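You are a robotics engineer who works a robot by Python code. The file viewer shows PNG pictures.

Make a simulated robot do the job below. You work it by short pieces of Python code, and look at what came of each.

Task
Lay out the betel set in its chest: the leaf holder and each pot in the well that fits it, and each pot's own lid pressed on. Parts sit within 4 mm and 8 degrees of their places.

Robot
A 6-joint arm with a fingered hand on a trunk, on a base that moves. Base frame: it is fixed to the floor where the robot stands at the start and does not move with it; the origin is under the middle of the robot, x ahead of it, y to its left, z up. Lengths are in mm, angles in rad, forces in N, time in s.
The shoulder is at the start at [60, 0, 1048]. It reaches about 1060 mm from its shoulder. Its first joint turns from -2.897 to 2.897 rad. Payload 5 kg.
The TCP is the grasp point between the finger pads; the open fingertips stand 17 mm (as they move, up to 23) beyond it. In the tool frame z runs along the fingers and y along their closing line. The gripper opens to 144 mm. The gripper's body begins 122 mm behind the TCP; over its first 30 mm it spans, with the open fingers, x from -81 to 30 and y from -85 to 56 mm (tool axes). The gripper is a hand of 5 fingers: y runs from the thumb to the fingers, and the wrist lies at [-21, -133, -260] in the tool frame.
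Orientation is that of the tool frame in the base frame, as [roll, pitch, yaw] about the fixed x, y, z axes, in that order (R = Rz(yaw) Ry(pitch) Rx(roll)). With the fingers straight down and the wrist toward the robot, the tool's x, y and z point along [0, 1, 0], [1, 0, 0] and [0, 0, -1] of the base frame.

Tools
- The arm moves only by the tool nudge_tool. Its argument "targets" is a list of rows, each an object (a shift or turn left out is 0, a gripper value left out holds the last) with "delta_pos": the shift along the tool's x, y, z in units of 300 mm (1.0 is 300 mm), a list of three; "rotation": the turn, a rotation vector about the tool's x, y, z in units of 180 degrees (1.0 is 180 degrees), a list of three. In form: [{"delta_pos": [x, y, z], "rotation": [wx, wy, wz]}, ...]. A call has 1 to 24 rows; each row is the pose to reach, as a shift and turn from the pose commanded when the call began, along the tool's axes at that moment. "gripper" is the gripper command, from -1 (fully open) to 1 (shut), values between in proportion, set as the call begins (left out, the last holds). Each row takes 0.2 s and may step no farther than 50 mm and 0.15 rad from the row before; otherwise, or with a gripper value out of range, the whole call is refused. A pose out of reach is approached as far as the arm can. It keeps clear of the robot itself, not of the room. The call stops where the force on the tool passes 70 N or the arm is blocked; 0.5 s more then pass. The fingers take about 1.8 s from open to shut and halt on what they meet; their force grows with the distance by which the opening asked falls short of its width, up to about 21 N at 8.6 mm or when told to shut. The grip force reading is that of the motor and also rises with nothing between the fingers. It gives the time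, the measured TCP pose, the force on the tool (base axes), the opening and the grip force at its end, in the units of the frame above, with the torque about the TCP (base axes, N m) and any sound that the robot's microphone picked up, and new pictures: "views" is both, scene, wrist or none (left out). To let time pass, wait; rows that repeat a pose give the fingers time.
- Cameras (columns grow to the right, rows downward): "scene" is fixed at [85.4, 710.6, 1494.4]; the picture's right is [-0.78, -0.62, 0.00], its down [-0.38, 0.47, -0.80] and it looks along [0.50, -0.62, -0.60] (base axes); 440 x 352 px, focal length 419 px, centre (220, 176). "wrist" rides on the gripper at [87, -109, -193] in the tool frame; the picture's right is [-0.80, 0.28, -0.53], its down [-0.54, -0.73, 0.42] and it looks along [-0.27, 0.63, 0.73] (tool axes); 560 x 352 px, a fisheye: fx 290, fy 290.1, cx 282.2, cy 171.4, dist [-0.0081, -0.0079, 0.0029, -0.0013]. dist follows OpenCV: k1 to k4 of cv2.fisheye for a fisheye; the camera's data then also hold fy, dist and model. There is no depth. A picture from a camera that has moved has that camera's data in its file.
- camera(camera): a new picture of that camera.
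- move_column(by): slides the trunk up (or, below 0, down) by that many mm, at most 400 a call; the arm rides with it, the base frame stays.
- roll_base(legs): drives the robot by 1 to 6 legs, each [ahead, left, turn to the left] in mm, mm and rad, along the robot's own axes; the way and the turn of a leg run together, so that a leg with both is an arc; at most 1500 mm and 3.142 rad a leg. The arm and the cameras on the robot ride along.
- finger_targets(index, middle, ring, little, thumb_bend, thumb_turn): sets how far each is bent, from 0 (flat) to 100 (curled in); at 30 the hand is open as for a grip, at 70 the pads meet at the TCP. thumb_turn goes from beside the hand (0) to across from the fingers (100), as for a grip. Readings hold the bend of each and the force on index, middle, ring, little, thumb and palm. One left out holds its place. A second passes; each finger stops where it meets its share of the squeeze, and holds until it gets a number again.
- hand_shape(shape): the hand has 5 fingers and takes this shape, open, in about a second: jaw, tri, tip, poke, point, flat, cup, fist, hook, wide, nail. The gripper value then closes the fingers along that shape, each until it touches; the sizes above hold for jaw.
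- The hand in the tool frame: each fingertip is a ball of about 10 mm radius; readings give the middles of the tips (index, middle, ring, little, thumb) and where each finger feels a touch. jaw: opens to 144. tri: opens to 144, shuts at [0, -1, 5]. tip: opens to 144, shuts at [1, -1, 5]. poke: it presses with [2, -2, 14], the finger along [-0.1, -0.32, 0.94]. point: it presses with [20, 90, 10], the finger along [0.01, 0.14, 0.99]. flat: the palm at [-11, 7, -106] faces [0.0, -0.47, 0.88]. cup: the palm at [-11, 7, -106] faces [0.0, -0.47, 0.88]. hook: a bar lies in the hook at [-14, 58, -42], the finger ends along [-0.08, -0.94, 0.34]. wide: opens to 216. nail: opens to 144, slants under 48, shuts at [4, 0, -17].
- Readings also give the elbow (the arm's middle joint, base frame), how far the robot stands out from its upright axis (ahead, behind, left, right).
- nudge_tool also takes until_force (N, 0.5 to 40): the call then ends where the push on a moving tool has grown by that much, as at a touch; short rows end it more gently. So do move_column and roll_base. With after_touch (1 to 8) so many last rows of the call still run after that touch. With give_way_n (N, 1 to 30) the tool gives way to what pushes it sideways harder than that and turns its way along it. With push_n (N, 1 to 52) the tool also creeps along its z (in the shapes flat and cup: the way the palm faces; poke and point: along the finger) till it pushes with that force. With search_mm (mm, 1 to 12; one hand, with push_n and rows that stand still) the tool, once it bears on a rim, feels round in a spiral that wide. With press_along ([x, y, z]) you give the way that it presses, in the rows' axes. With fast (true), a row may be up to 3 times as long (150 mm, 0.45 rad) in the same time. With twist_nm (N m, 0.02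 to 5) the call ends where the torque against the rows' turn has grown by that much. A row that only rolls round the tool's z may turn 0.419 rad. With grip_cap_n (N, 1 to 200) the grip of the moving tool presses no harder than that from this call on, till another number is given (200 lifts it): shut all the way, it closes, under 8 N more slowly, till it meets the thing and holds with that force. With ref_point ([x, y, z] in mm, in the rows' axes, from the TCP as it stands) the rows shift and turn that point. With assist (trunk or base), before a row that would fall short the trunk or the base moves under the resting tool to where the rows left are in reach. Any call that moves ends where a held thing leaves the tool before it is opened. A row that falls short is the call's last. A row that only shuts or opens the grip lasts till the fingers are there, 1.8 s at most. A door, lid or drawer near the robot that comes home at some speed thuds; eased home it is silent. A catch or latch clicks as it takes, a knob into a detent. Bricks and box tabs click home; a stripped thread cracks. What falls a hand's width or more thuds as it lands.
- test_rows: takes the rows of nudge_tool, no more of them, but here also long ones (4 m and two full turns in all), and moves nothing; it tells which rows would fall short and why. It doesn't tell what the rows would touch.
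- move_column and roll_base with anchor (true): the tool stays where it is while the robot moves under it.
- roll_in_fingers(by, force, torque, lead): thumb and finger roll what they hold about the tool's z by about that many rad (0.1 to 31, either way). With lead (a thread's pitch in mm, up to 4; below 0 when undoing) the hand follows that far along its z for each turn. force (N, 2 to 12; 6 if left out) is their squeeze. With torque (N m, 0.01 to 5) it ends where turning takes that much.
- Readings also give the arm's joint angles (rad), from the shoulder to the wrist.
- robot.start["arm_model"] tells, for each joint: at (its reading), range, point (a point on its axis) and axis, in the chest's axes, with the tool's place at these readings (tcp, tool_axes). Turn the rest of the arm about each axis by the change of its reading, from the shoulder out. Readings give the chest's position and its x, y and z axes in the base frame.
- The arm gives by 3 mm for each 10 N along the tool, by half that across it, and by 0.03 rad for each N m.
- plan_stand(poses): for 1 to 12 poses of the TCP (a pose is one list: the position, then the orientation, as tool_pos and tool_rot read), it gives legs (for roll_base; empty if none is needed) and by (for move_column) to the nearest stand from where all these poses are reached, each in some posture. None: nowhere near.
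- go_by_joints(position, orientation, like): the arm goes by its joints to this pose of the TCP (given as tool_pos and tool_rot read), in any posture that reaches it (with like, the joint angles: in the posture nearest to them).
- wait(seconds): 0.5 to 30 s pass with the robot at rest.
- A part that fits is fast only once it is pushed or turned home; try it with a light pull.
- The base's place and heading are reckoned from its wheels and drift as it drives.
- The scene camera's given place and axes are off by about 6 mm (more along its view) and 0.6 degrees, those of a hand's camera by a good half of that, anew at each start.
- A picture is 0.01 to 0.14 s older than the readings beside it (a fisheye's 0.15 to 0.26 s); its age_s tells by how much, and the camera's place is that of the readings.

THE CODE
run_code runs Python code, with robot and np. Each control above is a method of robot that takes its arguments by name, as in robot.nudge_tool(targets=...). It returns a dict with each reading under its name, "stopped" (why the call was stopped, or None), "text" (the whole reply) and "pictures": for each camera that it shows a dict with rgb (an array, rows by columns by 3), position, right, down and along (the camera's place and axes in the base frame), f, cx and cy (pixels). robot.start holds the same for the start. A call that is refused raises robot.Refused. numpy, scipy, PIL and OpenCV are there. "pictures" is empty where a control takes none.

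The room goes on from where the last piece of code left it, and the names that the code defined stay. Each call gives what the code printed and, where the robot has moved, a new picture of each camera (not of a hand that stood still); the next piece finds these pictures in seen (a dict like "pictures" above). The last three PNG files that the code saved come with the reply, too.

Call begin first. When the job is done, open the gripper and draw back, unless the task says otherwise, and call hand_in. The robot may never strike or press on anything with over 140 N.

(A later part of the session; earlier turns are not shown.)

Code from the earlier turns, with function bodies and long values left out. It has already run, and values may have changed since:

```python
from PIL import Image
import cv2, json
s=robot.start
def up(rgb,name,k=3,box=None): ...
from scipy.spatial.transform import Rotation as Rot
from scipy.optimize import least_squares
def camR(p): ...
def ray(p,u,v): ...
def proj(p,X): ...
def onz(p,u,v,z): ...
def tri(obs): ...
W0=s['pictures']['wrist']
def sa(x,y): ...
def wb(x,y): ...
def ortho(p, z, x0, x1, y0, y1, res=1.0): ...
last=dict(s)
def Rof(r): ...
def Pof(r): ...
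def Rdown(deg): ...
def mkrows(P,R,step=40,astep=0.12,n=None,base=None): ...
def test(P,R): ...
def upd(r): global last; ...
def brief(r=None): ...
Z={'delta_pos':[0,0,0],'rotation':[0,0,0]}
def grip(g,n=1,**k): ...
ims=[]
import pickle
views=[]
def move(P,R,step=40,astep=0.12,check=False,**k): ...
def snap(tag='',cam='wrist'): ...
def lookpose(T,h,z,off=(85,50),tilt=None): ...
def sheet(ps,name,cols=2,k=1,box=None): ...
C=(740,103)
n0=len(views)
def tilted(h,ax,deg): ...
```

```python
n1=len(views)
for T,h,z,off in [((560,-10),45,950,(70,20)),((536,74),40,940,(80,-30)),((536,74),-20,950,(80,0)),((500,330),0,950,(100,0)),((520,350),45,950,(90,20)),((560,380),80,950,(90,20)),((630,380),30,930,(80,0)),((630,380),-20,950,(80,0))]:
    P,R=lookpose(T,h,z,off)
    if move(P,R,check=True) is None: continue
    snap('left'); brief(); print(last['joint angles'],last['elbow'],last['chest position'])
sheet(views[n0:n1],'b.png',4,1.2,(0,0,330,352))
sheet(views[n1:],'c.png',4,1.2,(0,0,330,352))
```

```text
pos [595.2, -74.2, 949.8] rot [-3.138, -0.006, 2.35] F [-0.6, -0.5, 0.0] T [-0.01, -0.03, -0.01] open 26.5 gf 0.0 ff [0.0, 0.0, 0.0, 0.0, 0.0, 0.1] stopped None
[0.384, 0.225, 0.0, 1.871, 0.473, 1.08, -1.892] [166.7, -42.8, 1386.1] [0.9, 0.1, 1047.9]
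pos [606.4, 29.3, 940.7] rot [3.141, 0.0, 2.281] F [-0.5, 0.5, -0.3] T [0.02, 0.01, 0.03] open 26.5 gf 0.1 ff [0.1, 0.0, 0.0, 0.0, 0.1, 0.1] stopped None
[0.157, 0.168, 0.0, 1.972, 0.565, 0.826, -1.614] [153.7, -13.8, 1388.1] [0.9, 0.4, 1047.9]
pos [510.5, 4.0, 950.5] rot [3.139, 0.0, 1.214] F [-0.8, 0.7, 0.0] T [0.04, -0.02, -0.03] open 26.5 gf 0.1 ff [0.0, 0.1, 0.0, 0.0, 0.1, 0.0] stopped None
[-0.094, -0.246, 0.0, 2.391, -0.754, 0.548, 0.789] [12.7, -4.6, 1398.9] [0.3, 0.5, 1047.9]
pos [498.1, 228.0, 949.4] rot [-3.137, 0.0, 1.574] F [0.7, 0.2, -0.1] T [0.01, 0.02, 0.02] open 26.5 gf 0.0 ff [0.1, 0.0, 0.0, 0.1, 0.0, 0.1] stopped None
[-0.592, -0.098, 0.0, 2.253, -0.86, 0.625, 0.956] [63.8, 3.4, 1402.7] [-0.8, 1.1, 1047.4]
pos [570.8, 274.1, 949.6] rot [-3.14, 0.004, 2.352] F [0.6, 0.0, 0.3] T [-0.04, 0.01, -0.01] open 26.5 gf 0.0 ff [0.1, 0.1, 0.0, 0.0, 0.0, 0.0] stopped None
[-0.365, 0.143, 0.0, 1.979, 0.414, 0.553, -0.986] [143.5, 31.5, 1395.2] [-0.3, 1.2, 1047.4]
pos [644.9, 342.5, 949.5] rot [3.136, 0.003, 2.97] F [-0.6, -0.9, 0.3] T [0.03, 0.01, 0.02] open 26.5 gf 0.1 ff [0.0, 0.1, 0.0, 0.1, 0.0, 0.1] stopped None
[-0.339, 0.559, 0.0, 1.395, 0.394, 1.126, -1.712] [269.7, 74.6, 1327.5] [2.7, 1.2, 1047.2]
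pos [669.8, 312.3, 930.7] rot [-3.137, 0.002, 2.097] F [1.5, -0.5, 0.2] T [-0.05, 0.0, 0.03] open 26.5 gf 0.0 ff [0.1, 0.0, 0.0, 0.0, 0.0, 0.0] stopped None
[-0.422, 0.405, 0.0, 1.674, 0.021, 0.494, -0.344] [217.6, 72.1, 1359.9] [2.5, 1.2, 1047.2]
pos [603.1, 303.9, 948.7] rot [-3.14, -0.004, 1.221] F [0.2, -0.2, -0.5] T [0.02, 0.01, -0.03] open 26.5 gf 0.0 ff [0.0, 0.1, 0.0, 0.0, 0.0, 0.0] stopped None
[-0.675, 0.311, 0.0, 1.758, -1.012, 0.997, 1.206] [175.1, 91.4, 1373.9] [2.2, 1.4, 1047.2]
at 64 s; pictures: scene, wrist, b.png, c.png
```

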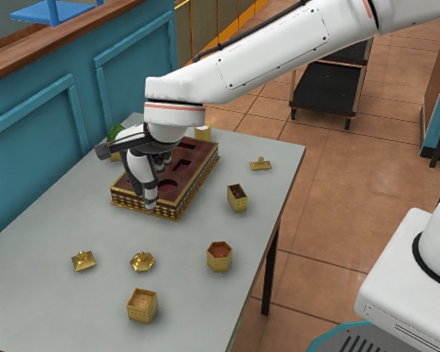

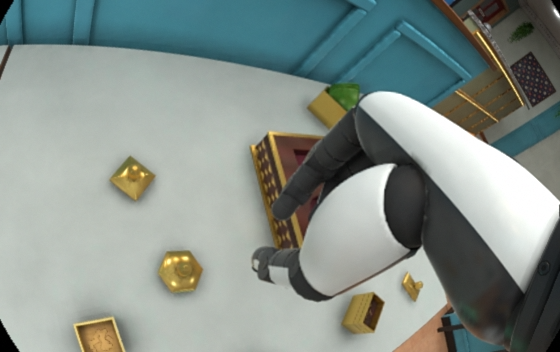

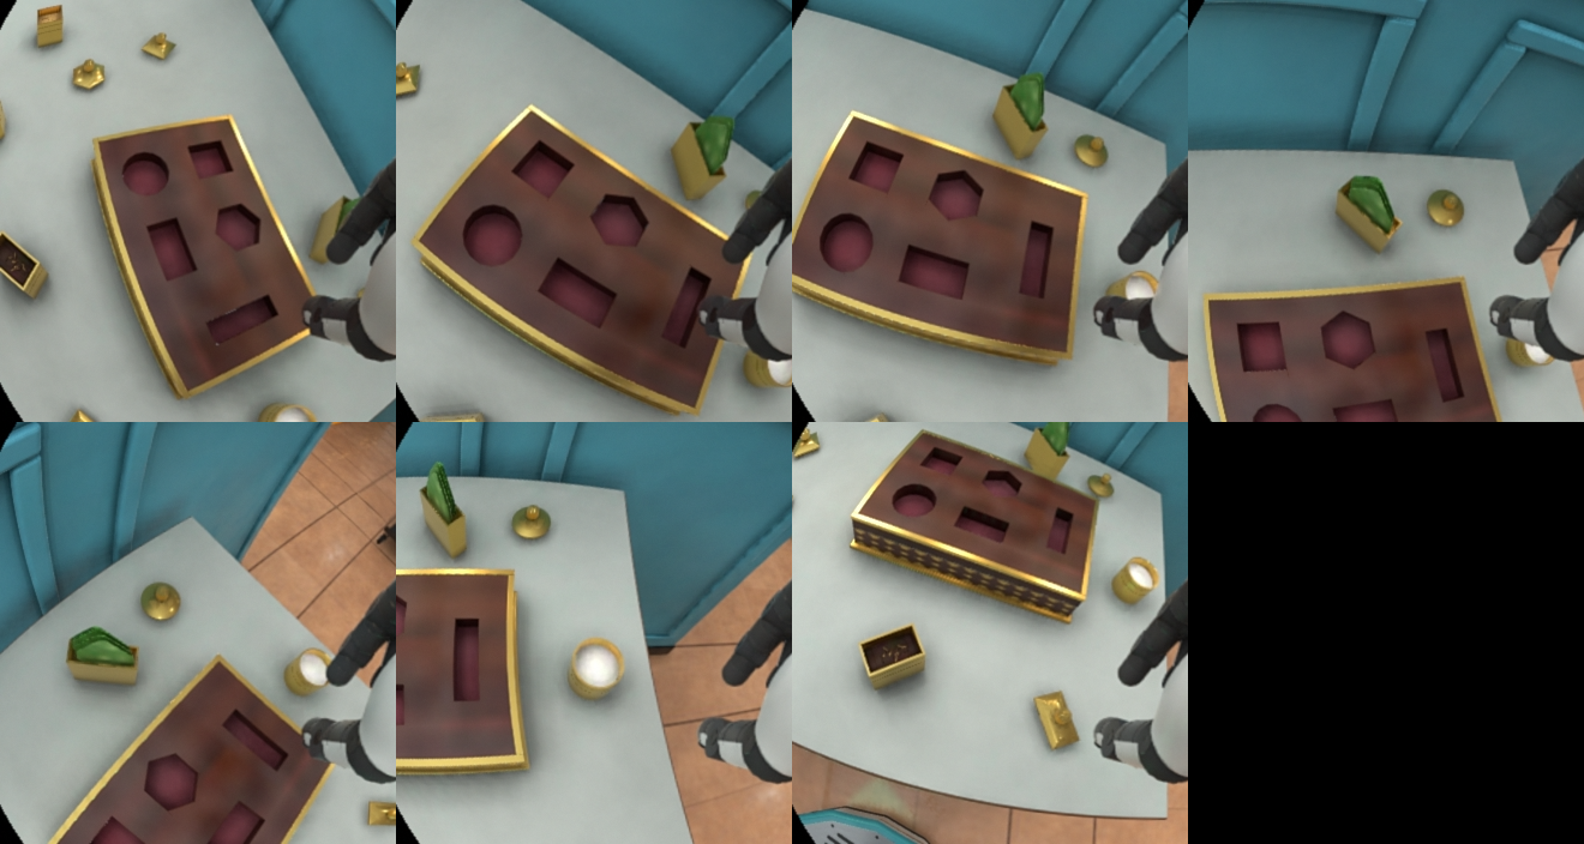

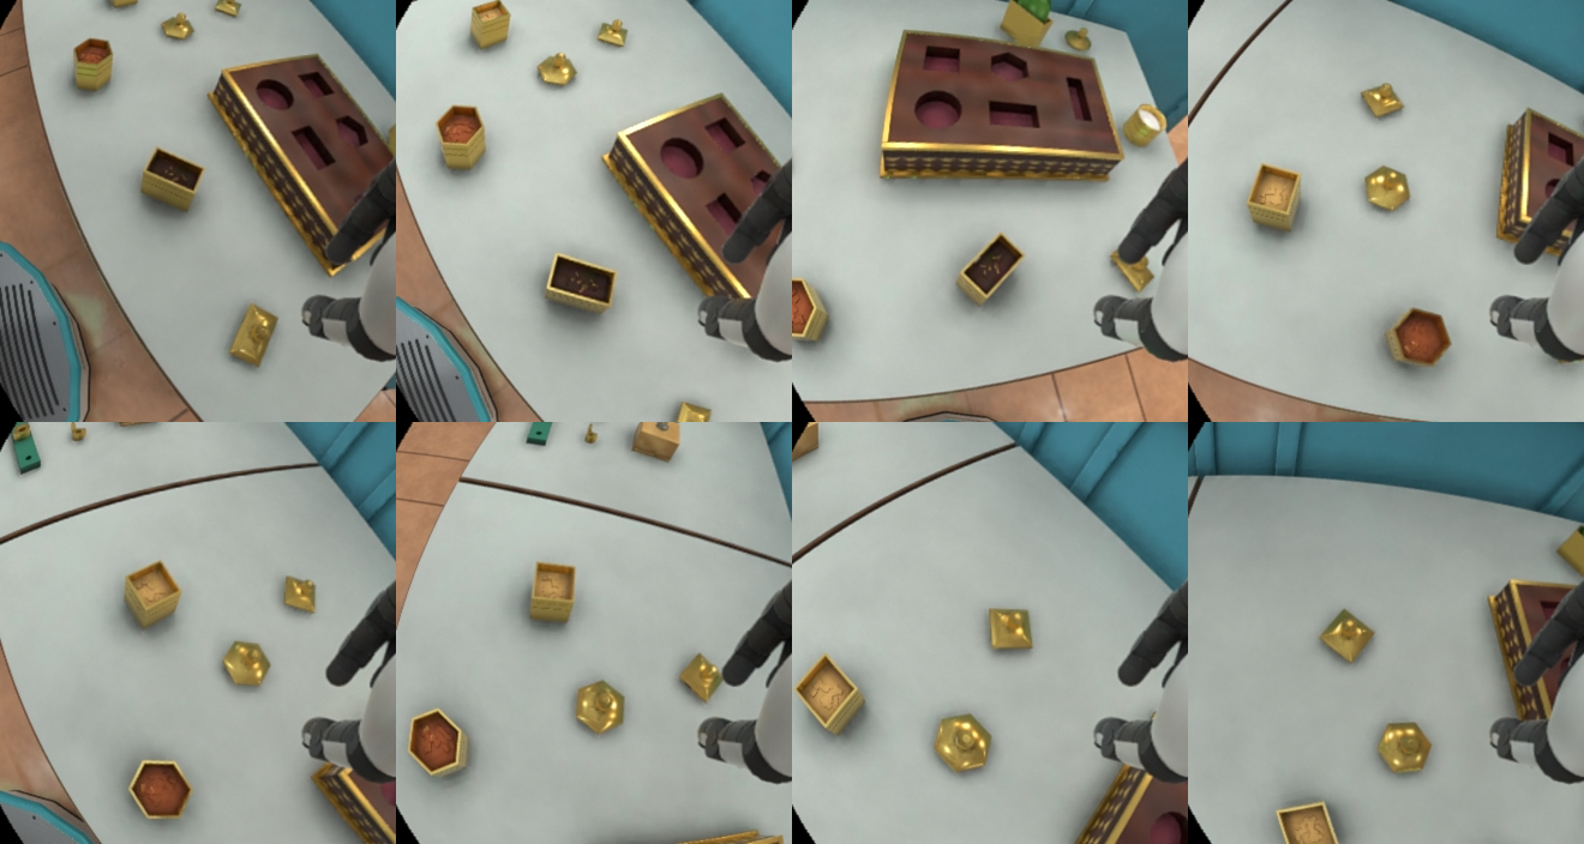

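```python
pickle.dump(views,open('views.pkl','wb'))
HE=np.zeros(6)  # hand-eye correction in camera frame: rotvec, shift
def cal(p,he=None):
    he=HE if he is None else he
    if p.get('model')!='fisheye': return p
    R=camR(p).T  # cols
    U,_,Vt=np.linalg.svd(R);R=U@Vt
    q=dict(p); q['position']=np.array(p['position'])+R@he[3:6]; R2=R@Rot.from_rotvec(he[:3]).as_matrix()
    q['right'],q['down'],q['along']=R2.T; return q
def orth(p,c,ang,z,hw,hh,res):
    # picture up = heading ang; right = heading ang-90
    a=np.radians(ang); f=np.array([np.cos(a),np.sin(a)]); r=np.array([np.sin(a),-np.cos(a)])
    U,V=np.meshgrid(np.arange(-hw,hw,res)+res/2,np.arange(hh,-hh,-res)-res/2)
    XY=np.array(c[:2])+U[...,None]*r+V[...,None]*f
    uv=proj(p,np.c_[XY.reshape(-1,2),np.full(U.size,z)]).astype(np.float32)
    return cv2.remap(p['rgb'],uv[:,0].reshape(U.shape),uv[:,1].reshape(U.shape),cv2.INTER_CUBIC)
def grid(a,name,cols,k=1):
    a=list(a)
    while len(a)%cols: a.append(a[0]*0)
    up(np.vstack([np.hstack(a[i:i+cols]) for i in range(0,len(a),cols)]),name,k)
grid([orth(views[i],C,17.4,861,150,100,0.4) for i in [1,2,3,4,5,6]],'a.png',2)
```

```text
at 64 s; pictures: a.png
```

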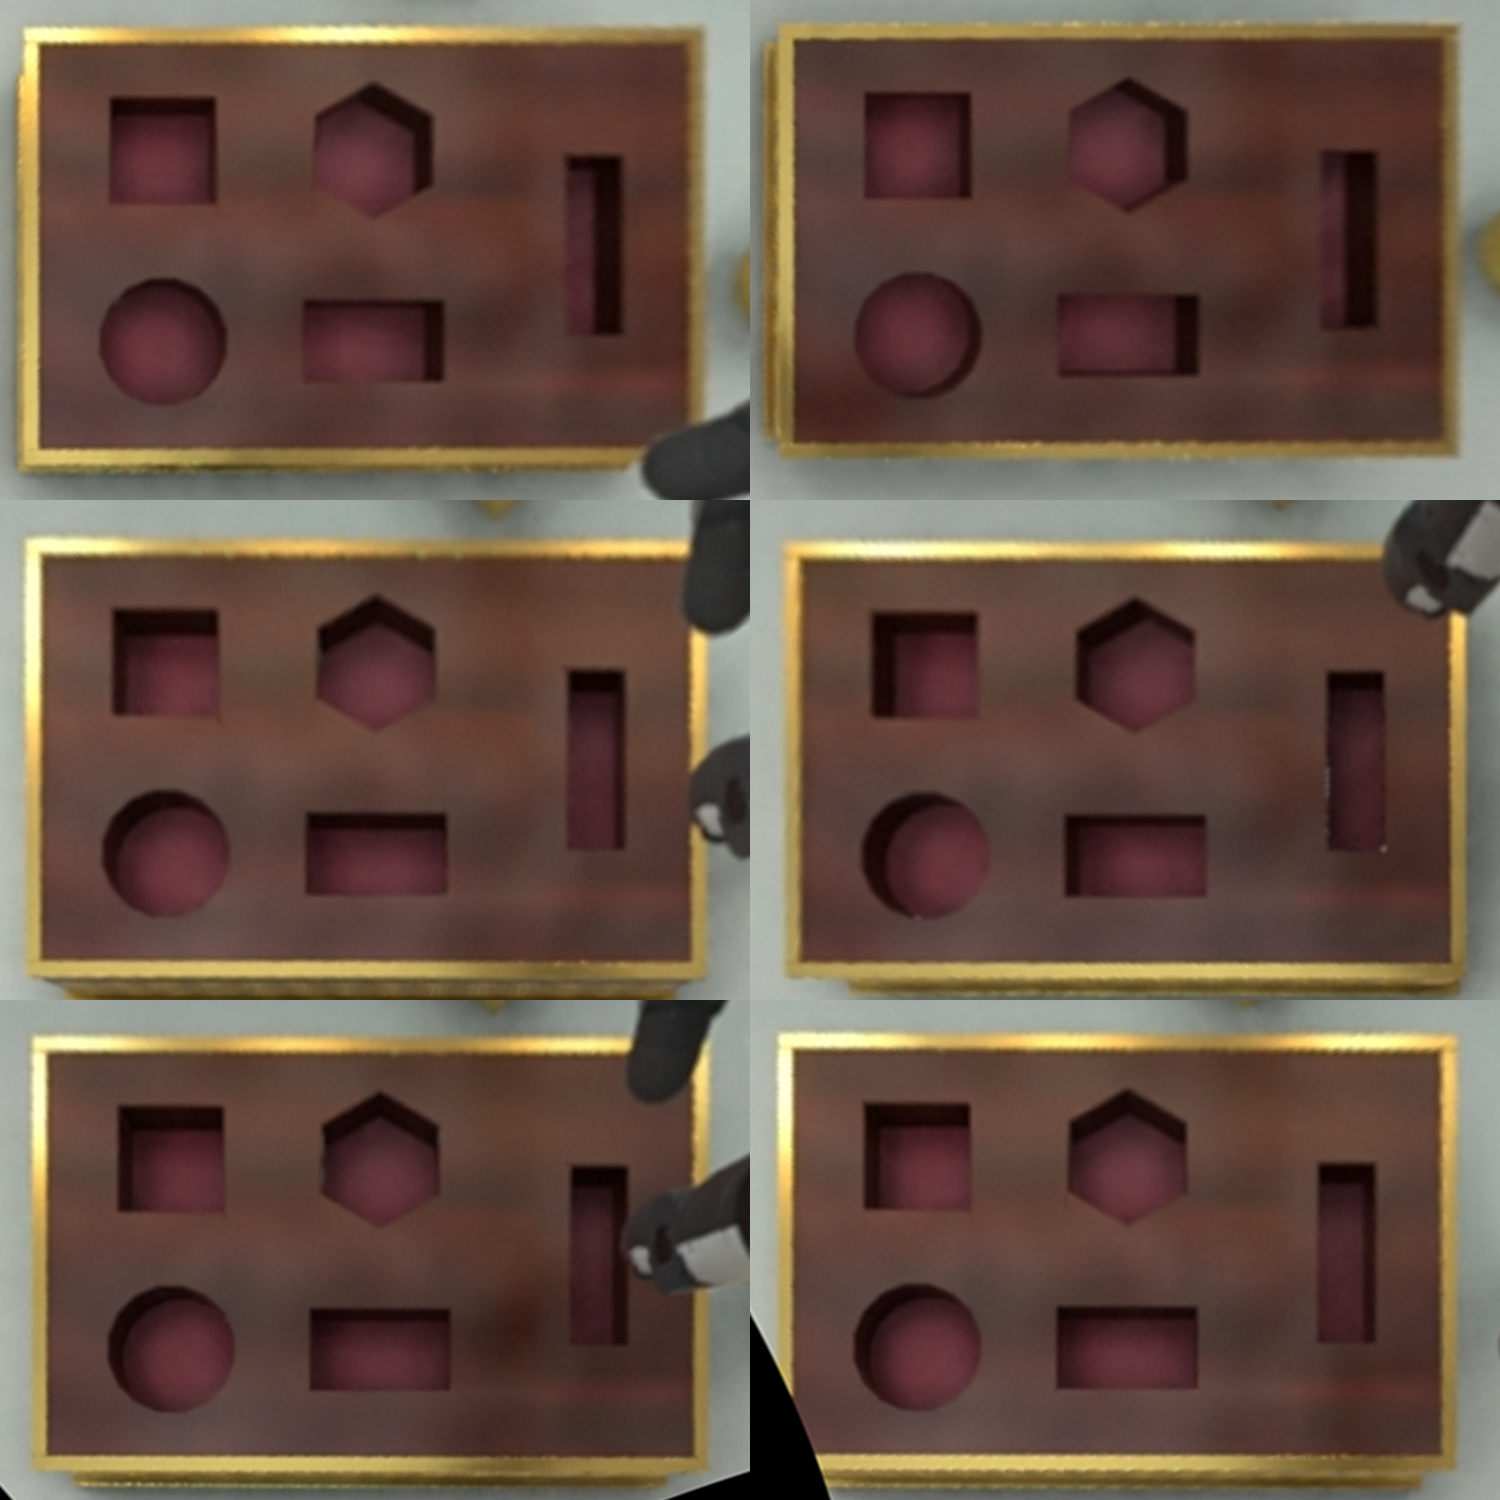

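```python
from scipy.ndimage import map_coordinates, gaussian_filter, gaussian_filter1d
handmask=np.zeros((352,560),np.uint8)
cv2.fillPoly(handmask,[np.array([(243,243),(266,238),(266,205),(298,155),(355,83),(420,85),(560,190),(560,352),(300,352),(300,305),(243,282)])],1)
yy,xx=np.mgrid[:352,:560]; handmask[np.hypot(xx-282,yy-171)>300]=1; handmask[:4]=1;handmask[-4:]=1;handmask[:,:4]=1;handmask[:,-4:]=1
def rect(w,h): return np.array([[-w,-h],[w,-h],[w,h],[-w,h]])/2
def ngon(af,n,ph=0): # across flats; a flat faces local x when ph=0
    a=np.radians(ph)+np.pi/n+np.arange(n)*2*np.pi/n; return af/2/np.cos(np.pi/n)*np.c_[np.cos(a),np.sin(a)]
def samp(V,ns,m=0.15):
    P=[];T=[]
    for i in range(len(V)):
        a,b=V[i],V[(i+1)%len(V)]; n=ns[i%len(ns)]
        t=np.linspace(m,1-m,n) if n>1 else np.array([.5])
        P.append(a+t[:,None]*(b-a)); T.append(np.tile((b-a)/np.linalg.norm(b-a),(n,1)))
    return np.vstack(P),np.vstack(T)
def circ(d,n=32):
    a=np.arange(n)*2*np.pi/n; return d/2*np.c_[np.cos(a),np.sin(a)],np.c_[-np.sin(a),np.cos(a)]
def R2(deg): a=np.radians(deg); return np.array([[np.cos(a),-np.sin(a)],[np.sin(a),np.cos(a)]])
def place(PT,c,ang,z):
    P,T=PT; R=R2(ang); return np.c_[P@R.T+c,np.full(len(P),z)],np.c_[T@R.T,np.zeros(len(P))]
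# chest local x = u (heading ang), local y = v
def chest(m):
    c=m[:2];ang=m[2];z=m[3];R=R2(ang);out=[]
    out.append(place(samp(rect(m[5],m[6]),[40,25],0.04),c,ang,m[4]))
    w=m[7:17].reshape(5,2)@R.T+c; d=m[17:]
    out.append(place(samp(rect(d[0],d[0]),[8]),w[0],ang,z))
    out.append(place(samp(ngon(d[1],6),[5]),w[1],ang,z))
    out.append(place(circ(d[2]),w[2],ang,z))
    out.append(place(samp(rect(d[3],d[4]),[10,6]),w[3],ang,z))
    out.append(place(samp(rect(d[5],d[6]),[4,12]),w[4],ang,z))
    return np.vstack([o[0] for o in out]),np.vstack([o[1] for o in out]),np.concatenate([np.full(len(o[0]),i) for i,o in enumerate(out)])
def findedges(p,X,T,win,score,mask=None,thr=2.0):
    mask=handmask if mask is None else mask
    uv=proj(p,X); t=proj(p,X+T*0.5)-uv; t/=np.linalg.norm(t,axis=1)[:,None]+1e-9; n=np.c_[t[:,1],-t[:,0]]
    H,W=p['rgb'].shape[:2]
    ok=(uv[:,0]>4)&(uv[:,0]<W-5)&(uv[:,1]>4)&(uv[:,1]<H-5)
    if p.get('model')=='fisheye': ok[ok]&=mask[uv[ok,1].round().astype(int),uv[ok,0].round().astype(int)]==0
    ss=np.arange(-win-2,win+2.01,0.25); img=p['rgb'].astype(float)
    prof=0
    for dt in (-1,0,1):
        q=uv[:,None,:]+ss[None,:,None]*n[:,None,:]+dt*t[:,None,:]
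        prof=prof+np.stack([map_coordinates(img[...,c],[q[...,1],q[...,0]],order=1,mode='nearest') for c in range(3)],-1)/3
    g=gaussian_filter1d(prof,2.0,axis=1,order=1)*4
    sc=score(g); sc[:,np.abs(ss)>win]=-1e9
    j=sc.argmax(1); r=np.arange(len(X)); a,b,c=sc[r,j-1],sc[r,j],sc[r,j+1]
    ok&=(a>-1e8)&(c>-1e8)&(b>thr)
    off=ss[j]+0.25*np.clip(0.5*(a-c)/np.minimum(a-2*b+c,-1e-9),-1,1)
    return ok,uv+off[:,None]*n,n,b
# n direction check: for CCW polygon seen from above, image is mirrored in v so n=(ty,-tx) points inward
c0=np.array(C)+R2(-72.6)@np.array([-3,-1])
cm=np.r_[c0,-72.6,861,861,260,162, -80,38.4, 4.2,38.4, -80,-38, 4.2,-38, 91.8,0, 42.6,47.4,50.6,56.4,32.6,23,71.6]
cv=[0,1,2,3,4,5,6,7,8,9,10,11,12,13]
def fitchest(win,wells,free):
    global cm,HE
    obs=[]
    X,T,L=chest(cm)
    def score(g):
        o=np.linalg.norm(g,axis=2); o[L==0]=-(g[L==0][...,1]); return o
    for i in cv:
        ok,e,n,b=findedges(cal(views[i]),X,T,win,score)
        ok&=np.where(L==0,b>8,wells)
        obs.append((i,ok,e,n))
    def un(x):
        m=cm.copy(); m[free]=x[6:]; return x[:6]*[.01,.01,.01,1,1,1],m
    def res(x,split=False):
        he,m=un(x); X,T,L=chest(m)
        o=[((proj(cal(views[i],he),X[ok])-e[ok])*n[ok]).sum(1) for i,ok,e,n in obs]
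        return o if split else np.concatenate(o+[x[:6]*[.3,.3,.3,.05,.05,.05]])
    r=least_squares(res,np.r_[HE/[.01,.01,.01,1,1,1],cm[free]],loss='soft_l1',f_scale=0.3)
    HE,cm=un(r.x); o=res(r.x,True)
    print('HE',np.degrees(HE[:3]),HE[3:],'rms',np.array([np.sqrt(np.mean(a**2)) for a in o]))
    return obs
for win in (6,4,2.5): fitchest(win,False,[0,1,2,4,5,6])
cm[3]=cm[4]; print(cm)
for win in (2,1.5,1.5): obs=fitchest(win,True,list(range(len(cm))))
print(cm)
```

```text
HE [-0.15  0.36 -0.33] [-21.92  17.68  30.62] rms [0.89 0.95 0.86 0.41 0.3  0.63 0.58 0.34 0.45 0.58 1.3  1.08 1.98 1.27]
HE [-0.16  0.36 -0.34] [-21.46  17.2   29.93] rms [0.88 1.   1.13 0.42 0.29 0.63 0.59 0.32 0.45 0.57 1.26 1.07 1.34 1.24]
HE [-0.1   0.38 -0.3 ] [-21.61  17.59  29.96] rms [0.84 0.34 0.27 0.44 0.27 0.6  0.56 0.31 0.41 0.64 0.96 1.05 1.37 0.94]
[740.46 102.38 -72.51 813.78 813.78 265.39 165.5  -80.    38.4    4.2   38.4  -80.   -38.     4.2  -38.    91.8    0.    42.6   47.4   50.6   56.4
  32.6   23.    71.6 ]
HE [ 0.09  0.28 -0.16] [-23.01  20.74  33.28] rms [0.7  0.33 0.37 0.52 0.26 0.58 0.51 0.26 0.36 0.86 0.65 0.51 0.94 0.69]
HE [ 0.16  0.28 -0.14] [-21.96  20.25  31.88] rms [0.67 0.34 0.35 0.59 0.3  0.59 0.53 0.3  0.36 0.74 0.34 0.42 0.57 0.61]
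HE [ 0.16  0.28 -0.13] [-21.87  20.27  31.82] rms [0.67 0.34 0.35 0.59 0.3  0.6  0.53 0.3  0.35 0.74 0.34 0.42 0.59 0.56]
[740.52 102.29 -72.51 811.59 812.05 265.08 165.39 -81.84  38.92   3.74  38.75 -81.97 -38.87   3.69 -38.81  93.6   -0.09  43.54  48.71  51.83  57.79
  33.79  23.63  73.51]
at 64 s; pictures: none, as the robot has not moved
```

```python
n2=len(views)
move(Pof(last)+[0,0,70],Rof(last))
def aimpose(T,R,px,dist):
    d=Rof(s).T@ray(W0,*px); cpos=np.array([87,-109,-193.])
    return np.array(T,float)-R@(cpos+d*dist)
for h,ax,deg,dist in [(0,(1,0,0),25,400),(0,(0,1,0),25,370),(0,(0,1,0),-25,400),(-20,(1,0,0),-20,400),(20,(1,1,0),18,360),(40,(1,0,0),-20,400)]:
    R=tilted(h,ax,deg); P=aimpose((740,103,861),R,(150,170),dist); print(P)
    if P[2]<950: P[2]=950
    if move(P,R,check=True) is None: continue
    snap('chest'); brief(); print(last['joint angles'],last['elbow'],last['chest position'])
sheet(views[n2:],'b.png',3,1.2,(0,0,330,352))
```

```text
[ 748.91  -28.8  1037.41]
pos [747.9, -29.0, 1041.2] rot [-2.708, 0.004, 1.571] F [-0.3, 0.5, 0.1] T [0.01, 0.0, -0.03] open 26.5 gf 0.2 ff [0.0, 0.0, 0.1, 0.0, 0.0, 0.0] stopped None
[0.075, 0.737, 0.0, 0.805, -0.487, 1.662, -0.578] [328.0, -20.5, 1282.9] [1.5, -0.5, 1047.3]
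[686.69 -71.26 930.79]
pos [688.3, -68.5, 947.0] rot [-3.138, -0.436, 1.569] F [0.1, 0.4, 0.6] T [-0.01, 0.04, 0.02] open 26.5 gf 0.1 ff [0.0, 0.0, 0.0, 0.0, 0.0, 0.1] stopped None
[0.382, 0.372, 0.0, 1.768, 0.74, 0.834, -1.114] [212.2, -61.4, 1365.0] [0.9, -0.9, 1047.3]
[ 673.52   52.71 1065.02]
pos [674.3, 53.8, 1067.0] rot [3.142, 0.435, 1.57] F [0.0, 0.4, -0.3] T [-0.02, 0.02, -0.01] open 26.5 gf 0.1 ff [0.0, 0.1, 0.1, 0.0, 0.0, 0.0] stopped None
[-0.29, 0.159, 0.0, 1.696, -0.988, 0.983, 0.258] [150.9, 26.7, 1390.8] [1.5, 1.1, 1048.1]
[583.63  19.66 992.04]
pos [581.2, 16.6, 990.2] rot [2.792, -0.001, 1.227] F [0.4, 0.1, 0.1] T [0.0, 0.0, 0.04] open 26.5 gf 0.1 ff [0.0, 0.0, 0.1, 0.0, 0.0, 0.0] stopped None
[-0.216, -0.204, 0.0, 2.414, -1.682, 0.536, 1.737] [26.7, -7.4, 1404.3] [-0.1, 2.0, 1048.2]
[782.55 -54.35 952.73]
pos [783.9, -52.6, 953.2] rot [-2.818, -0.309, 1.863] F [0.8, 0.2, -0.3] T [0.01, 0.03, 0.01] open 26.5 gf 0.1 ff [0.0, 0.0, 0.1, 0.0, 0.0, 0.1] stopped None
[0.234, 1.002, 0.0, 0.62, -0.077, 1.67, -1.03] [370.9, -73.9, 1204.4] [1.2, -0.6, 1048.3]
[733.99 -74.09 992.04]
pos [733.3, -76.1, 993.0] rot [2.791, 0.004, 2.271] F [-0.3, -0.5, 0.1] T [0.04, 0.01, 0.0] open 26.5 gf 0.0 ff [0.0, 0.1, 0.0, 0.1, 0.0, 0.0] stopped None
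[0.415, 0.447, 0.0, 1.609, 0.881, 1.114, -2.1] [230.1, -73.2, 1351.2] [1.1, 0.2, 1047.6]
at 83 s; pictures: scene, wrist, b.png
```

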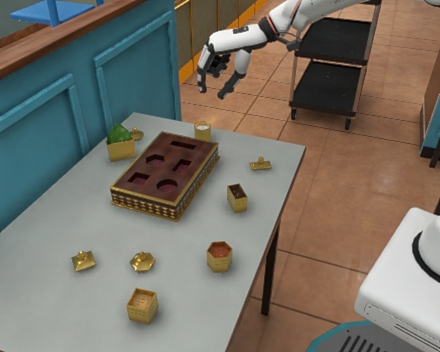

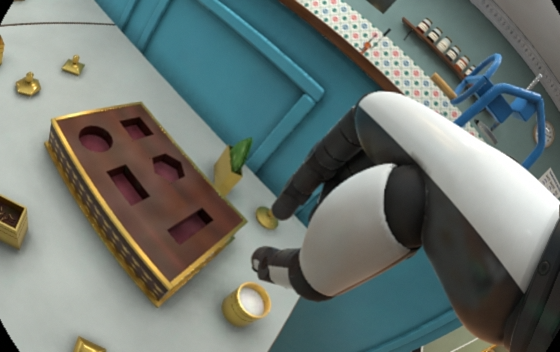

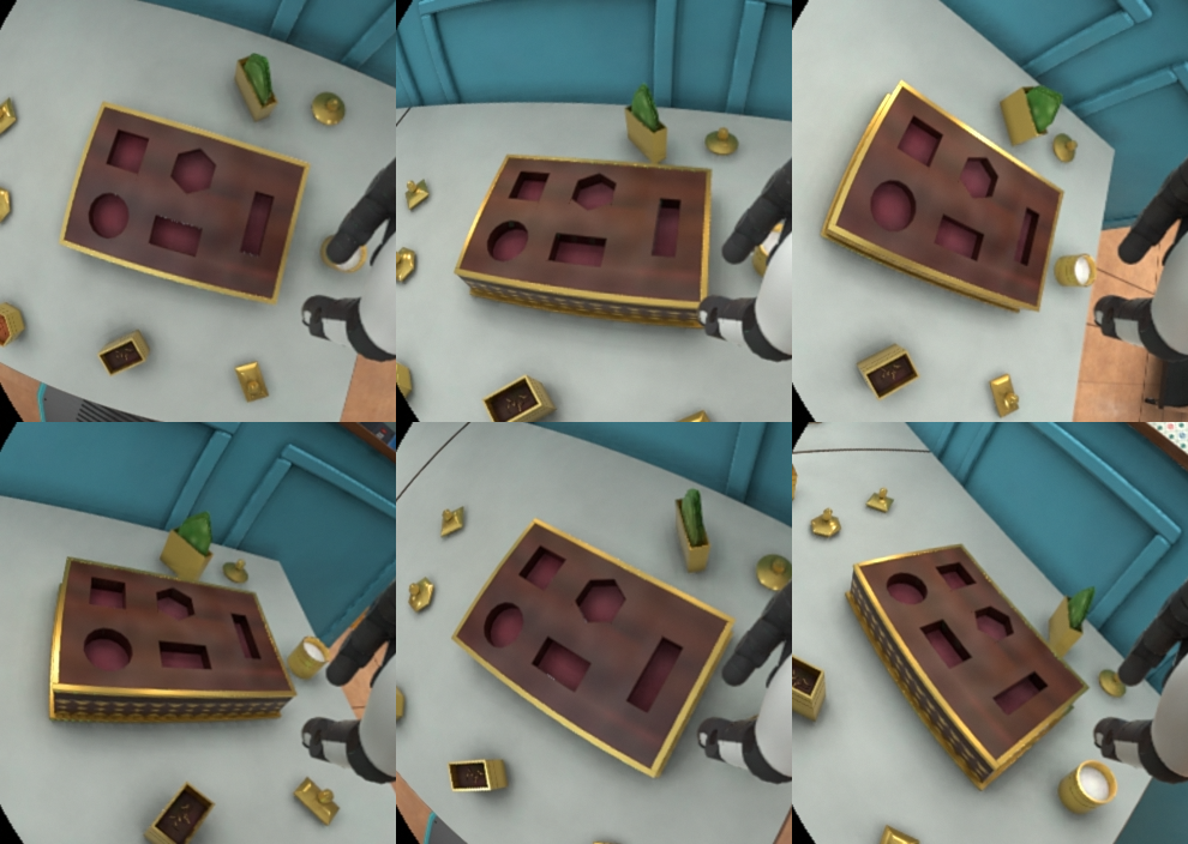

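```python
pickle.dump(views,open('views.pkl','wb'))
cv=list(range(14))+list(range(n2,len(views)))
Rc=camR(W0)@Rof(s)  # tool -> cam
HE[3:]-=Rc[:,2]*(Rc[:,2]@HE[3:]); cm[3]=cm[4]=856
for win in (6,4,2.5): fitchest(win,False,[0,1,2,4,5,6])
cm[3]=cm[4]; print(cm)
for win in (2,1.5,1.5): obs=fitchest(win,True,list(range(len(cm))))
print(cm, 'HE in tool',Rc.T@HE[3:],np.degrees(Rc.T@HE[:3]))
X,T,L=chest(cm)
for i,ok,e,n in obs:
    p=cal(views[i])
    def rs(x): return ((proj(p,place((X[ok,:2]-cm[:2],T[ok,:2]),cm[:2]+x[:2],x[3],0)[0]+np.c_[0*X[ok,:2],X[ok,2]+x[2]])-e[ok])*n[ok]).sum(1)
    r=least_squares(rs,np.zeros(4),loss='soft_l1',f_scale=.3)
    print(i,views[i]['tp'],ok.sum(),'shift',r.x,'rms %.2f'%np.sqrt(np.mean(r.fun**2)))
```

```text
HE [-0.09  0.12 -0.25] [-0.03  1.91  2.85] rms [0.86 0.99 1.12 0.53 0.27 0.57 0.53 0.37 0.52 0.64 1.33 1.02 1.89 1.3  0.58 0.72 1.2  1.42 0.65 1.33]
HE [-0.09  0.13 -0.26] [-0.08  1.89  2.83] rms [0.85 1.   1.15 0.53 0.27 0.56 0.53 0.36 0.52 0.65 1.32 1.03 1.28 1.3  0.58 0.52 1.25 1.43 0.65 1.02]
HE [-0.04  0.15 -0.23] [-0.3   2.27  2.91] rms [0.81 0.48 0.28 0.56 0.29 0.52 0.52 0.36 0.49 0.71 0.91 1.01 1.35 0.97 0.58 0.34 0.65 0.64 0.62 0.86]
[740.55 102.58 -72.5  851.1  851.1  265.23 165.61 -81.84  38.92   3.74  38.75 -81.97 -38.87   3.69 -38.81  93.6   -0.09  43.54  48.71  51.83  57.79
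  33.79  23.63  73.51]
HE [ 0.05  0.13 -0.16] [-0.02  2.81  2.71] rms [0.76 0.45 0.34 0.65 0.36 0.56 0.55 0.35 0.51 0.9  0.45 0.52 1.14 0.68 0.64 0.38 0.69 0.36 0.66 0.22]
HE [ 0.07  0.16 -0.18] [-0.16  2.83  2.68] rms [0.72 0.46 0.34 0.66 0.35 0.53 0.56 0.33 0.46 0.84 0.29 0.37 0.62 0.57 0.64 0.38 0.66 0.34 0.64 0.24]
HE [ 0.08  0.16 -0.18] [-0.19  2.86  2.7 ] rms [0.73 0.46 0.33 0.66 0.35 0.53 0.56 0.33 0.46 0.81 0.28 0.36 0.58 0.57 0.64 0.38 0.66 0.34 0.65 0.24]
[740.67 102.58 -72.49 850.97 851.26 265.26 165.65 -81.87  38.87   3.78  38.68 -81.93 -38.99   3.83 -39.    93.78  -0.12  43.53  48.75  51.79  57.74
  33.75  23.7   73.53] HE in tool [-2.13 -0.44  3.28] [-0.1 -0.2 -0.1]
0 [ 670.1    7.9 1031. ] 277 shift [-0.97 -0.55 -0.83  0.02] rms 0.15
1 [644.1  65.  989. ] 283 shift [0.01 0.87 1.   0.15] rms 0.18
2 [639.5 129.7 990.7] 287 shift [ 0.34 -0.08  0.06  0.09] rms 0.26
3 [725.    0.4 989.7] 269 shift [-1.04  0.87  0.73 -0.05] rms 0.19
4 [790.7  18.4 990. ] 276 shift [-0.42 -0.48  0.38  0.01] rms 0.21
5 [764.   22.4 940.2] 252 shift [ 0.52 -0.63  0.22 -0.09] rms 0.19
6 [740.9 -30.6 960.9] 282 shift [-0.18  0.9   0.37 -0.05] rms 0.19
7 [824.4  13.3 999. ] 194 shift [-0.25 -0.29 -0.85  0.04] rms 0.15
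8 [771.    8.3 999.9] 159 shift [-0.65  0.13 -0.13  0.01] rms 0.19
9 [ 749.2 -181.9  957.7] 87 shift [ 0.6  -1.11 -0.13 -0.09] rms 0.13
10 [562.2 -96.8 951.1] 269 shift [ 0.22 -0.31  0.03 -0.05] rms 0.22
11 [595.2 -74.2 949.8] 194 shift [ 0.88  1.14 -0.64 -0.06] rms 0.23
12 [606.4  29.3 940.7] 82 shift [-1.59  1.06  0.85 -0.07] rms 0.29
13 [510.5   4.  950.5] 266 shift [-0.75 -0.14 -0.57  0.05] rms 0.27
19 [ 747.9  -29.  1041.2] 288 shift [-0.38  1.3  -0.12  0.09] rms 0.20
20 [688.3 -68.5 947. ] 285 shift [ 0.04 -0.47 -0.46 -0.03] rms 0.19
21 [ 674.3   53.8 1067. ] 286 shift [ 0.32 -1.28  0.48  0.05] rms 0.16
22 [581.2  16.6 990.2] 282 shift [ 0.24 -0.08  0.25  0.08] rms 0.26
23 [783.9 -52.6 953.2] 283 shift [ 1.07  0.45 -0.52 -0.12] rms 0.18
24 [733.3 -76.1 993. ] 276 shift [-0.27 -0.11  0.43 -0.09] rms 0.21
at 83 s; pictures: none, as the robot has not moved
```

```python
def look(p,X,half=40,n=260):
    # virtual pinhole view centred on X, world-up kept up
    p=cal(p); X=np.array(X,float); d=X-p['position']; D=np.linalg.norm(d); d/=D
    r=np.cross(d,[0,0,1.]); r/=np.linalg.norm(r); u=np.cross(r,d)
    a=(np.arange(n)+.5)/n*2*half-half; A,B=np.meshgrid(a,-a)
    uv=proj(p,(X+A[...,None]*r+B[...,None]*u).reshape(-1,3)).astype(np.float32)
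    im=cv2.remap(p['rgb'],uv[:,0].reshape(n,n),uv[:,1].reshape(n,n),cv2.INTER_CUBIC)
    return im,(lambda Y:(lambda Q:np.c_[(Q@r+half)/2/half*n-.5,(half-Q@u)/2/half*n-.5])((Y-p['position'])*(D/((Y-p['position'])@d))[:,None]+p['position']-X))
def vis(X,maxd=520):
    o=[]
    for i,p in enumerate(views):
        uv=proj(cal(p),X)[0]; D=np.linalg.norm(np.array(X)-p['position'])
        if 15<uv[0]<545 and 15<uv[1]<337 and not handmask[int(uv[1]),int(uv[0])] and D<maxd: o.append((D,i))
    return [i for D,i in sorted(o)]
rough={'rectlid':(575,-98,815),'roundlid':(973,12,815),'sqlid':(686,420,815),'hexlid':(592,340,815),'roundpot':(800,-108,830),'rectpot':(537,70,830),'hexpot':(458,243,830),'sqpot':(494,426,830),'leaf':(925,105,850)}
ims=[]
for k in ['rectlid','roundlid','sqlid','hexlid']:
    v=vis(rough[k],600); print(k,v); v=(v[:3]+v[-3:])
    ims+=[look(views[i],rough[k])[0] for i in v]
grid(ims,'a.png',6)
ims=[]
for k in ['roundpot','rectpot','hexpot','sqpot','leaf']:
    v=vis(rough[k],600); print(k,v); v=(v[:3]+v[-3:])
    ims+=[look(views[i],rough[k],55 if k!='leaf' else 75)[0] for i in v]
grid(ims,'b.png',6)
```

```text
rectlid [11, 10, 22, 19, 21]
roundlid [8, 23, 9, 7, 6, 19, 2, 20, 1, 0, 21]
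sqlid [17, 18, 16, 15, 14, 3, 12, 4]
hexlid [17, 16, 18, 15, 14, 12, 4, 11, 23, 24]
roundpot [9, 24, 8, 10, 1, 2, 13, 22, 21]
rectpot [12, 22, 13, 10, 3, 11, 0, 21, 23, 19]
hexpot [15, 16, 14, 12, 11]
sqpot [17, 14, 16, 15, 12, 4]
leaf [8, 7, 5, 23, 9, 6, 2, 19, 1, 3, 20, 21, 0, 24, 22, 10, 18]
at 83 s; pictures: a.png, b.png
```

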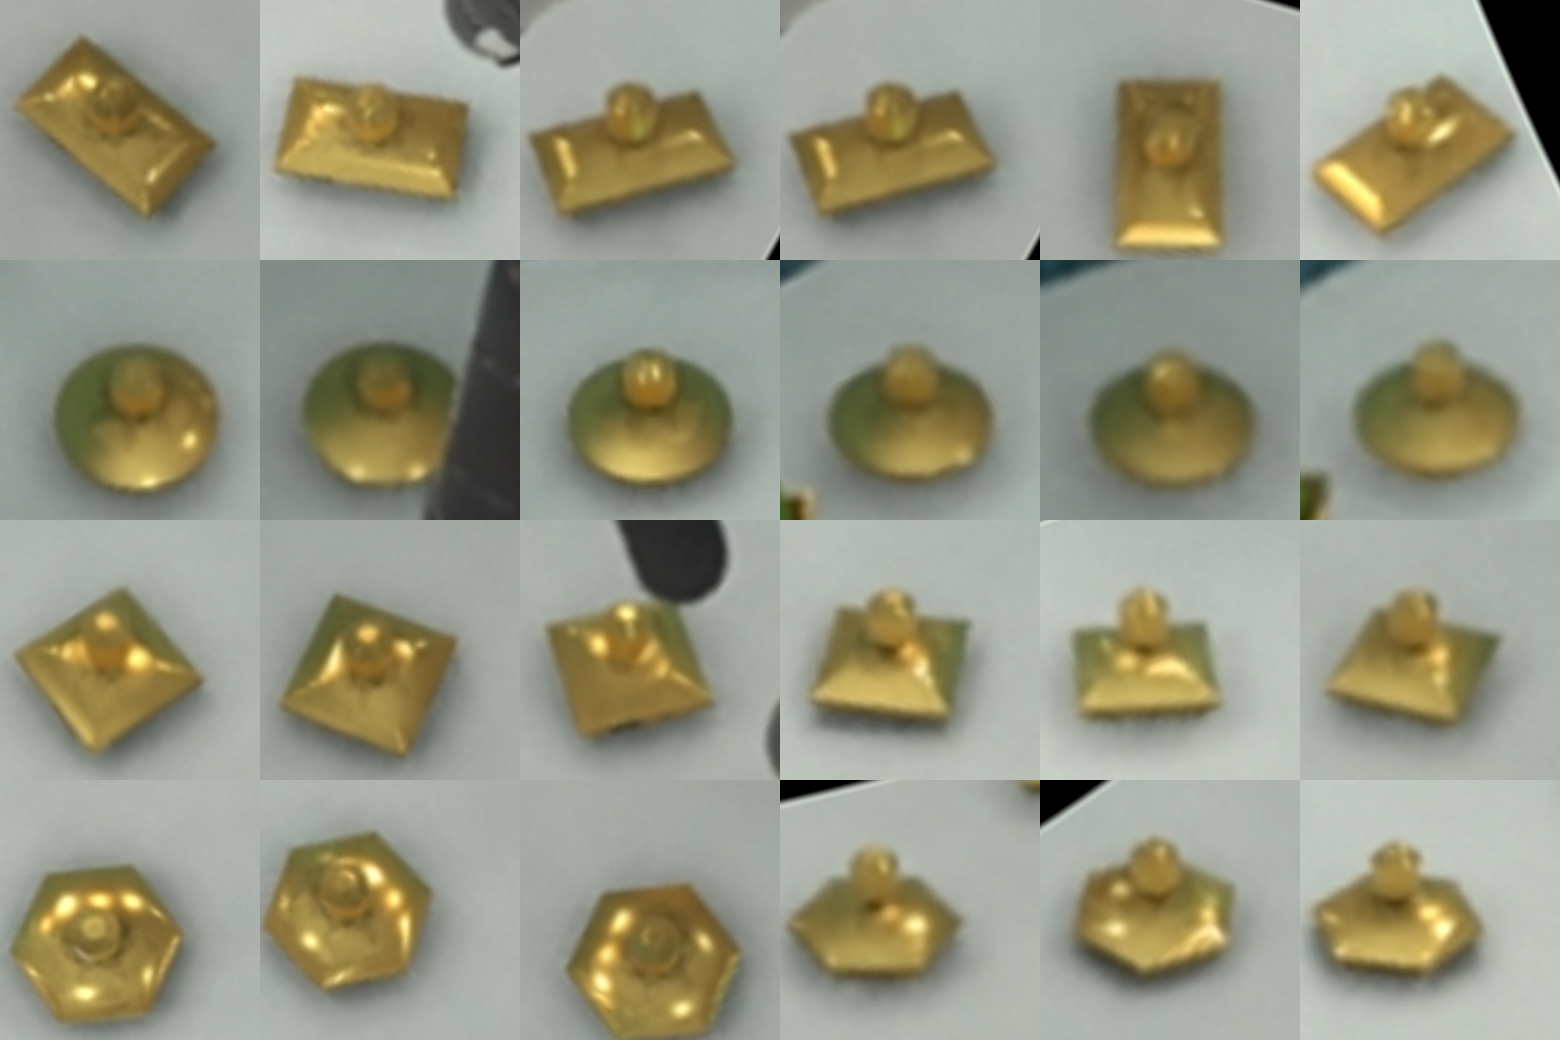

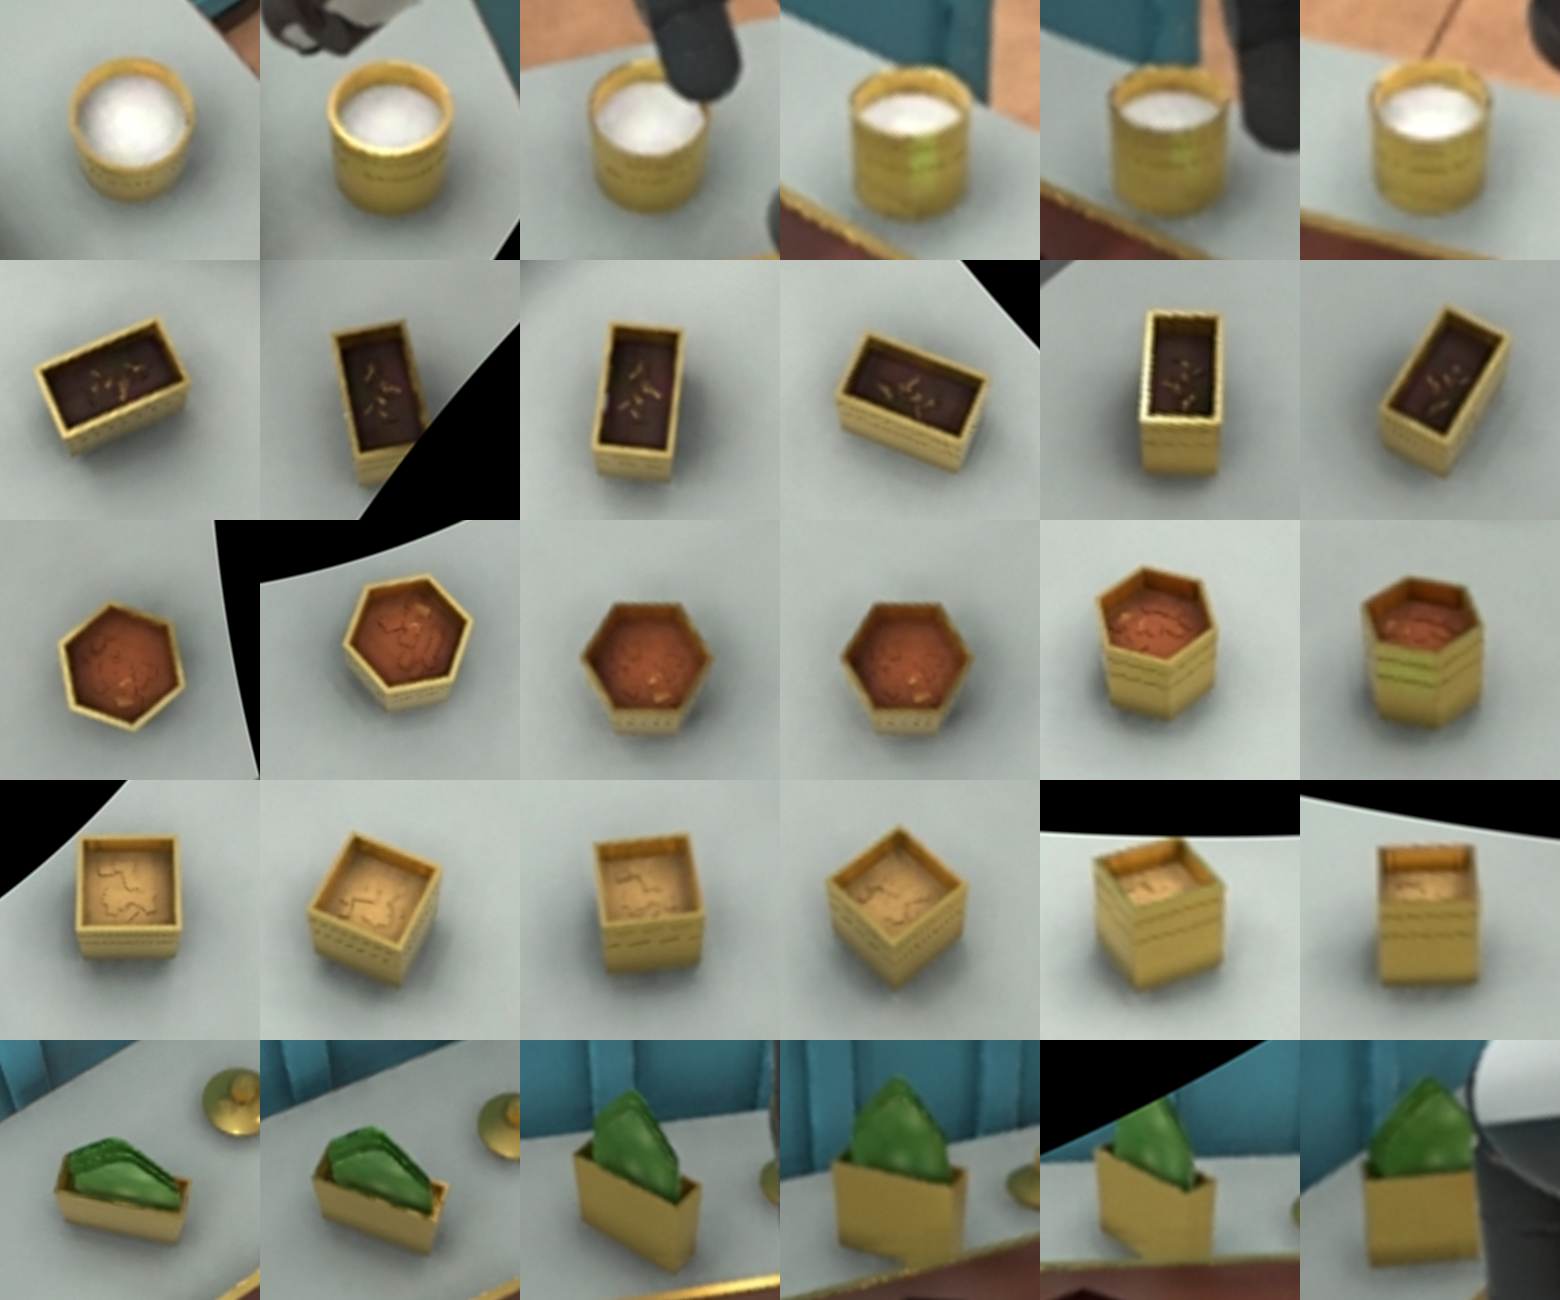

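```python
def poly(kind,w,h):
    return {'rect':lambda:rect(w,h),'sq':lambda:rect(w,w),'hex':lambda:ngon(w,6),'round':lambda:ngon(w*np.cos(np.pi/24),24)}[kind]()
# m = x,y,ang,z0,z1,w,h,tx,ty (tilts in deg about base x,y, around top centre)
def prism(kind,m):
    V=poly(kind,m[5],m[6]); n=len(V); Vn=np.roll(V,-1,0)
    k={'rect':8,'sq':8,'hex':5,'round':1}[kind]
    P,T=samp(V,[k]); f=np.repeat(np.arange(n),k); H=m[4]-m[3]
    top=np.c_[P,np.zeros(len(P))];bot=np.c_[P,np.full(len(P),-H)];T=np.c_[T,np.zeros(len(P))]
    zz=-H*np.linspace(.15,.85,6); ve=np.c_[np.repeat(V,6,0),np.tile(zz,n)]; fv=np.repeat(np.arange(n),6)
    R=Rot.from_euler('z',m[2],degrees=True).as_matrix()
    if len(m)>7: R=Rot.from_rotvec(np.radians([m[7],m[8],0])).as_matrix()@R
    o=np.array([m[0],m[1],m[4]])
    X=np.vstack([top,bot,ve])@R.T+o; TT=np.vstack([T,-T,np.tile([0,0,1.],(len(ve),1))])@R.T
    E=Vn-V; N=np.c_[E[:,1],-E[:,0],np.zeros(n)]@R.T; Cn=np.c_[(V+Vn)/2,np.zeros(n)]@R.T+o
    return X,TT,f,fv,N,Cn
def silh(kind,m,p,flat=False):
    X,T,f,fv,N,Cn=prism(kind,m); front=((p['position']-Cn)*N).sum(1)>0; nf=len(f); T=T.copy()
    T[nf:2*nf]*=-1
    prev=np.roll(front,1); sv=front[fv]!=prev[fv]
    T[2*nf:]*=np.where(prev[fv],1,-1)[:,None]
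    sel=np.r_[~front[f],front[f],sv&(not flat)]
    part=np.r_[np.zeros(nf),np.ones(nf),np.full(len(fv),2)]
    return X,T,sel,part
blue=lambda g:-g[...,2]
def fitobj(kind,m,ps,free,wins=(6,4,2.5,2),flat=False,filt=None,mask=None,thr=6,verbose=True,prior=None):
    m=np.array(m,float); m0=m.copy()
    for win in wins:
        obs=[]
        for p in ps:
            X,T,sel,part=silh(kind,m,p,flat); ok,e,n,b=findedges(p,X,T,win,blue,mask=mask,thr=thr); ok&=sel
            if filt: ok&=filt(p,X,part,e,n)
            obs.append((p,ok,e,n))
        def res(x,split=False):
            mm=m.copy();mm[free]=x
            if flat: mm[3]=mm[4]-0.5
            X=prism(kind,mm)[0]
            o=[((proj(p,X[ok])-e[ok])*n[ok]).sum(1) if ok.any() else np.zeros(0) for p,ok,e,n in obs]
            return o if split else np.concatenate(o+[(x-m0[free])*(0.002 if prior is None else np.array(prior))])
        r=least_squares(res,m[free],loss='soft_l1',f_scale=0.4); m[free]=r.x
        if flat: m[3]=m[4]-0.5
    if verbose: print(kind,m,'rms',np.array([np.sqrt(np.mean(a**2)) if len(a) else 0 for a in res(r.x,True)]),[int(o[1].sum()) for o in obs])
    return m,obs
def overlay(p,kind,m,half=50,n=260,raw=None):
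    im,f=look(raw,[m[0],m[1],(m[3]+m[4])/2],half,n); im=im.copy()
    X,T,sel,part=silh(kind,m,p)
    for q in f(X[sel|(part==0)]): cv2.circle(im,(int(round(q[0])),int(round(q[1]))),1,(255,0,0),-1)
    return im
obj={};ims=[]
init={'rectpot':('rect',[537,70,-35,805,850,54,30]),'roundpot':('round',[800,-108,0,805,850,49,49]),'hexpot':('hex',[460,243,0,805,850,45,45]),'sqpot':('sq',[494,426,15,805,850,40,40])}
for k,(kind,m) in init.items():
    v=vis(rough[k],520); ps=[cal(views[i]) for i in v]
    best=None
    for a in ([0] if kind=='round' else [-35] if kind=='rect' else [0,20,40] if kind=='hex' else [0,20,45,70]):
        m[2]=a; mm,ob=fitobj(kind,m,ps,[0,1,2,3,4,5]+([6] if kind=='rect' else []) if kind!='round' else [0,1,3,4,5],wins=(8,6,4,3,2))
        sc=sum(o[1].sum() for o in ob)
        if best is None or sc>best[0]: best=(sc,mm)
    obj[k]=(kind,best[1]); ims+=[overlay(cal(views[i]),kind,best[1],raw=views[i]) for i in (v[:3]+v[-2:])]
grid(ims,'a.png',5)
```

```text
rect [536.01  75.81 -33.68 795.38 843.33  54.02  28.68] rms [0.52 1.03 0.77 0.96 0.78 1.02 0.9  0.92 0.83 0.78] [26, 28, 42, 41, 33, 44, 24, 37, 33, 37]
round [ 801.15 -108.59    0.    800.48  844.62   50.05   49.  ] rms [0.71 0.73 0.51 0.33 0.52 0.57] [31, 31, 27, 36, 33, 36]
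hex [453.75 249.45  15.22 798.27 845.55  43.51  45.  ] rms [0.79 0.95 1.13 0.89 0.86] [30, 29, 32, 38, 39]
hex [453.7  249.41  15.18 798.32 845.67  43.39  45.  ] rms [0.74 0.92 1.17 0.85 0.86] [30, 28, 32, 38, 38]
hex [453.65 249.14  17.03 798.56 846.1   43.25  45.  ] rms [0.61 1.05 1.05 0.88 0.9 ] [42, 24, 28, 39, 40]
sq [490.29 430.79  22.92 801.8  844.49  41.41  40.  ] rms [0.63 0.54 1.04 0.41 0.56] [36, 38, 40, 44, 35]
sq [490.26 430.72  22.98 801.89 844.63  41.4   40.  ] rms [0.63 0.44 1.07 0.41 0.57] [36, 38, 40, 44, 36]
sq [490.29 430.79  22.92 801.8  844.49  41.41  40.  ] rms [0.63 0.55 1.04 0.41 0.56] [36, 38, 40, 44, 35]
sq [494.37 427.93  88.19 794.04 853.72  39.    40.  ] rms [1.01 1.15 1.11 1.24 1.02] [19, 17, 21, 19, 15]
at 83 s; pictures: a.png
```

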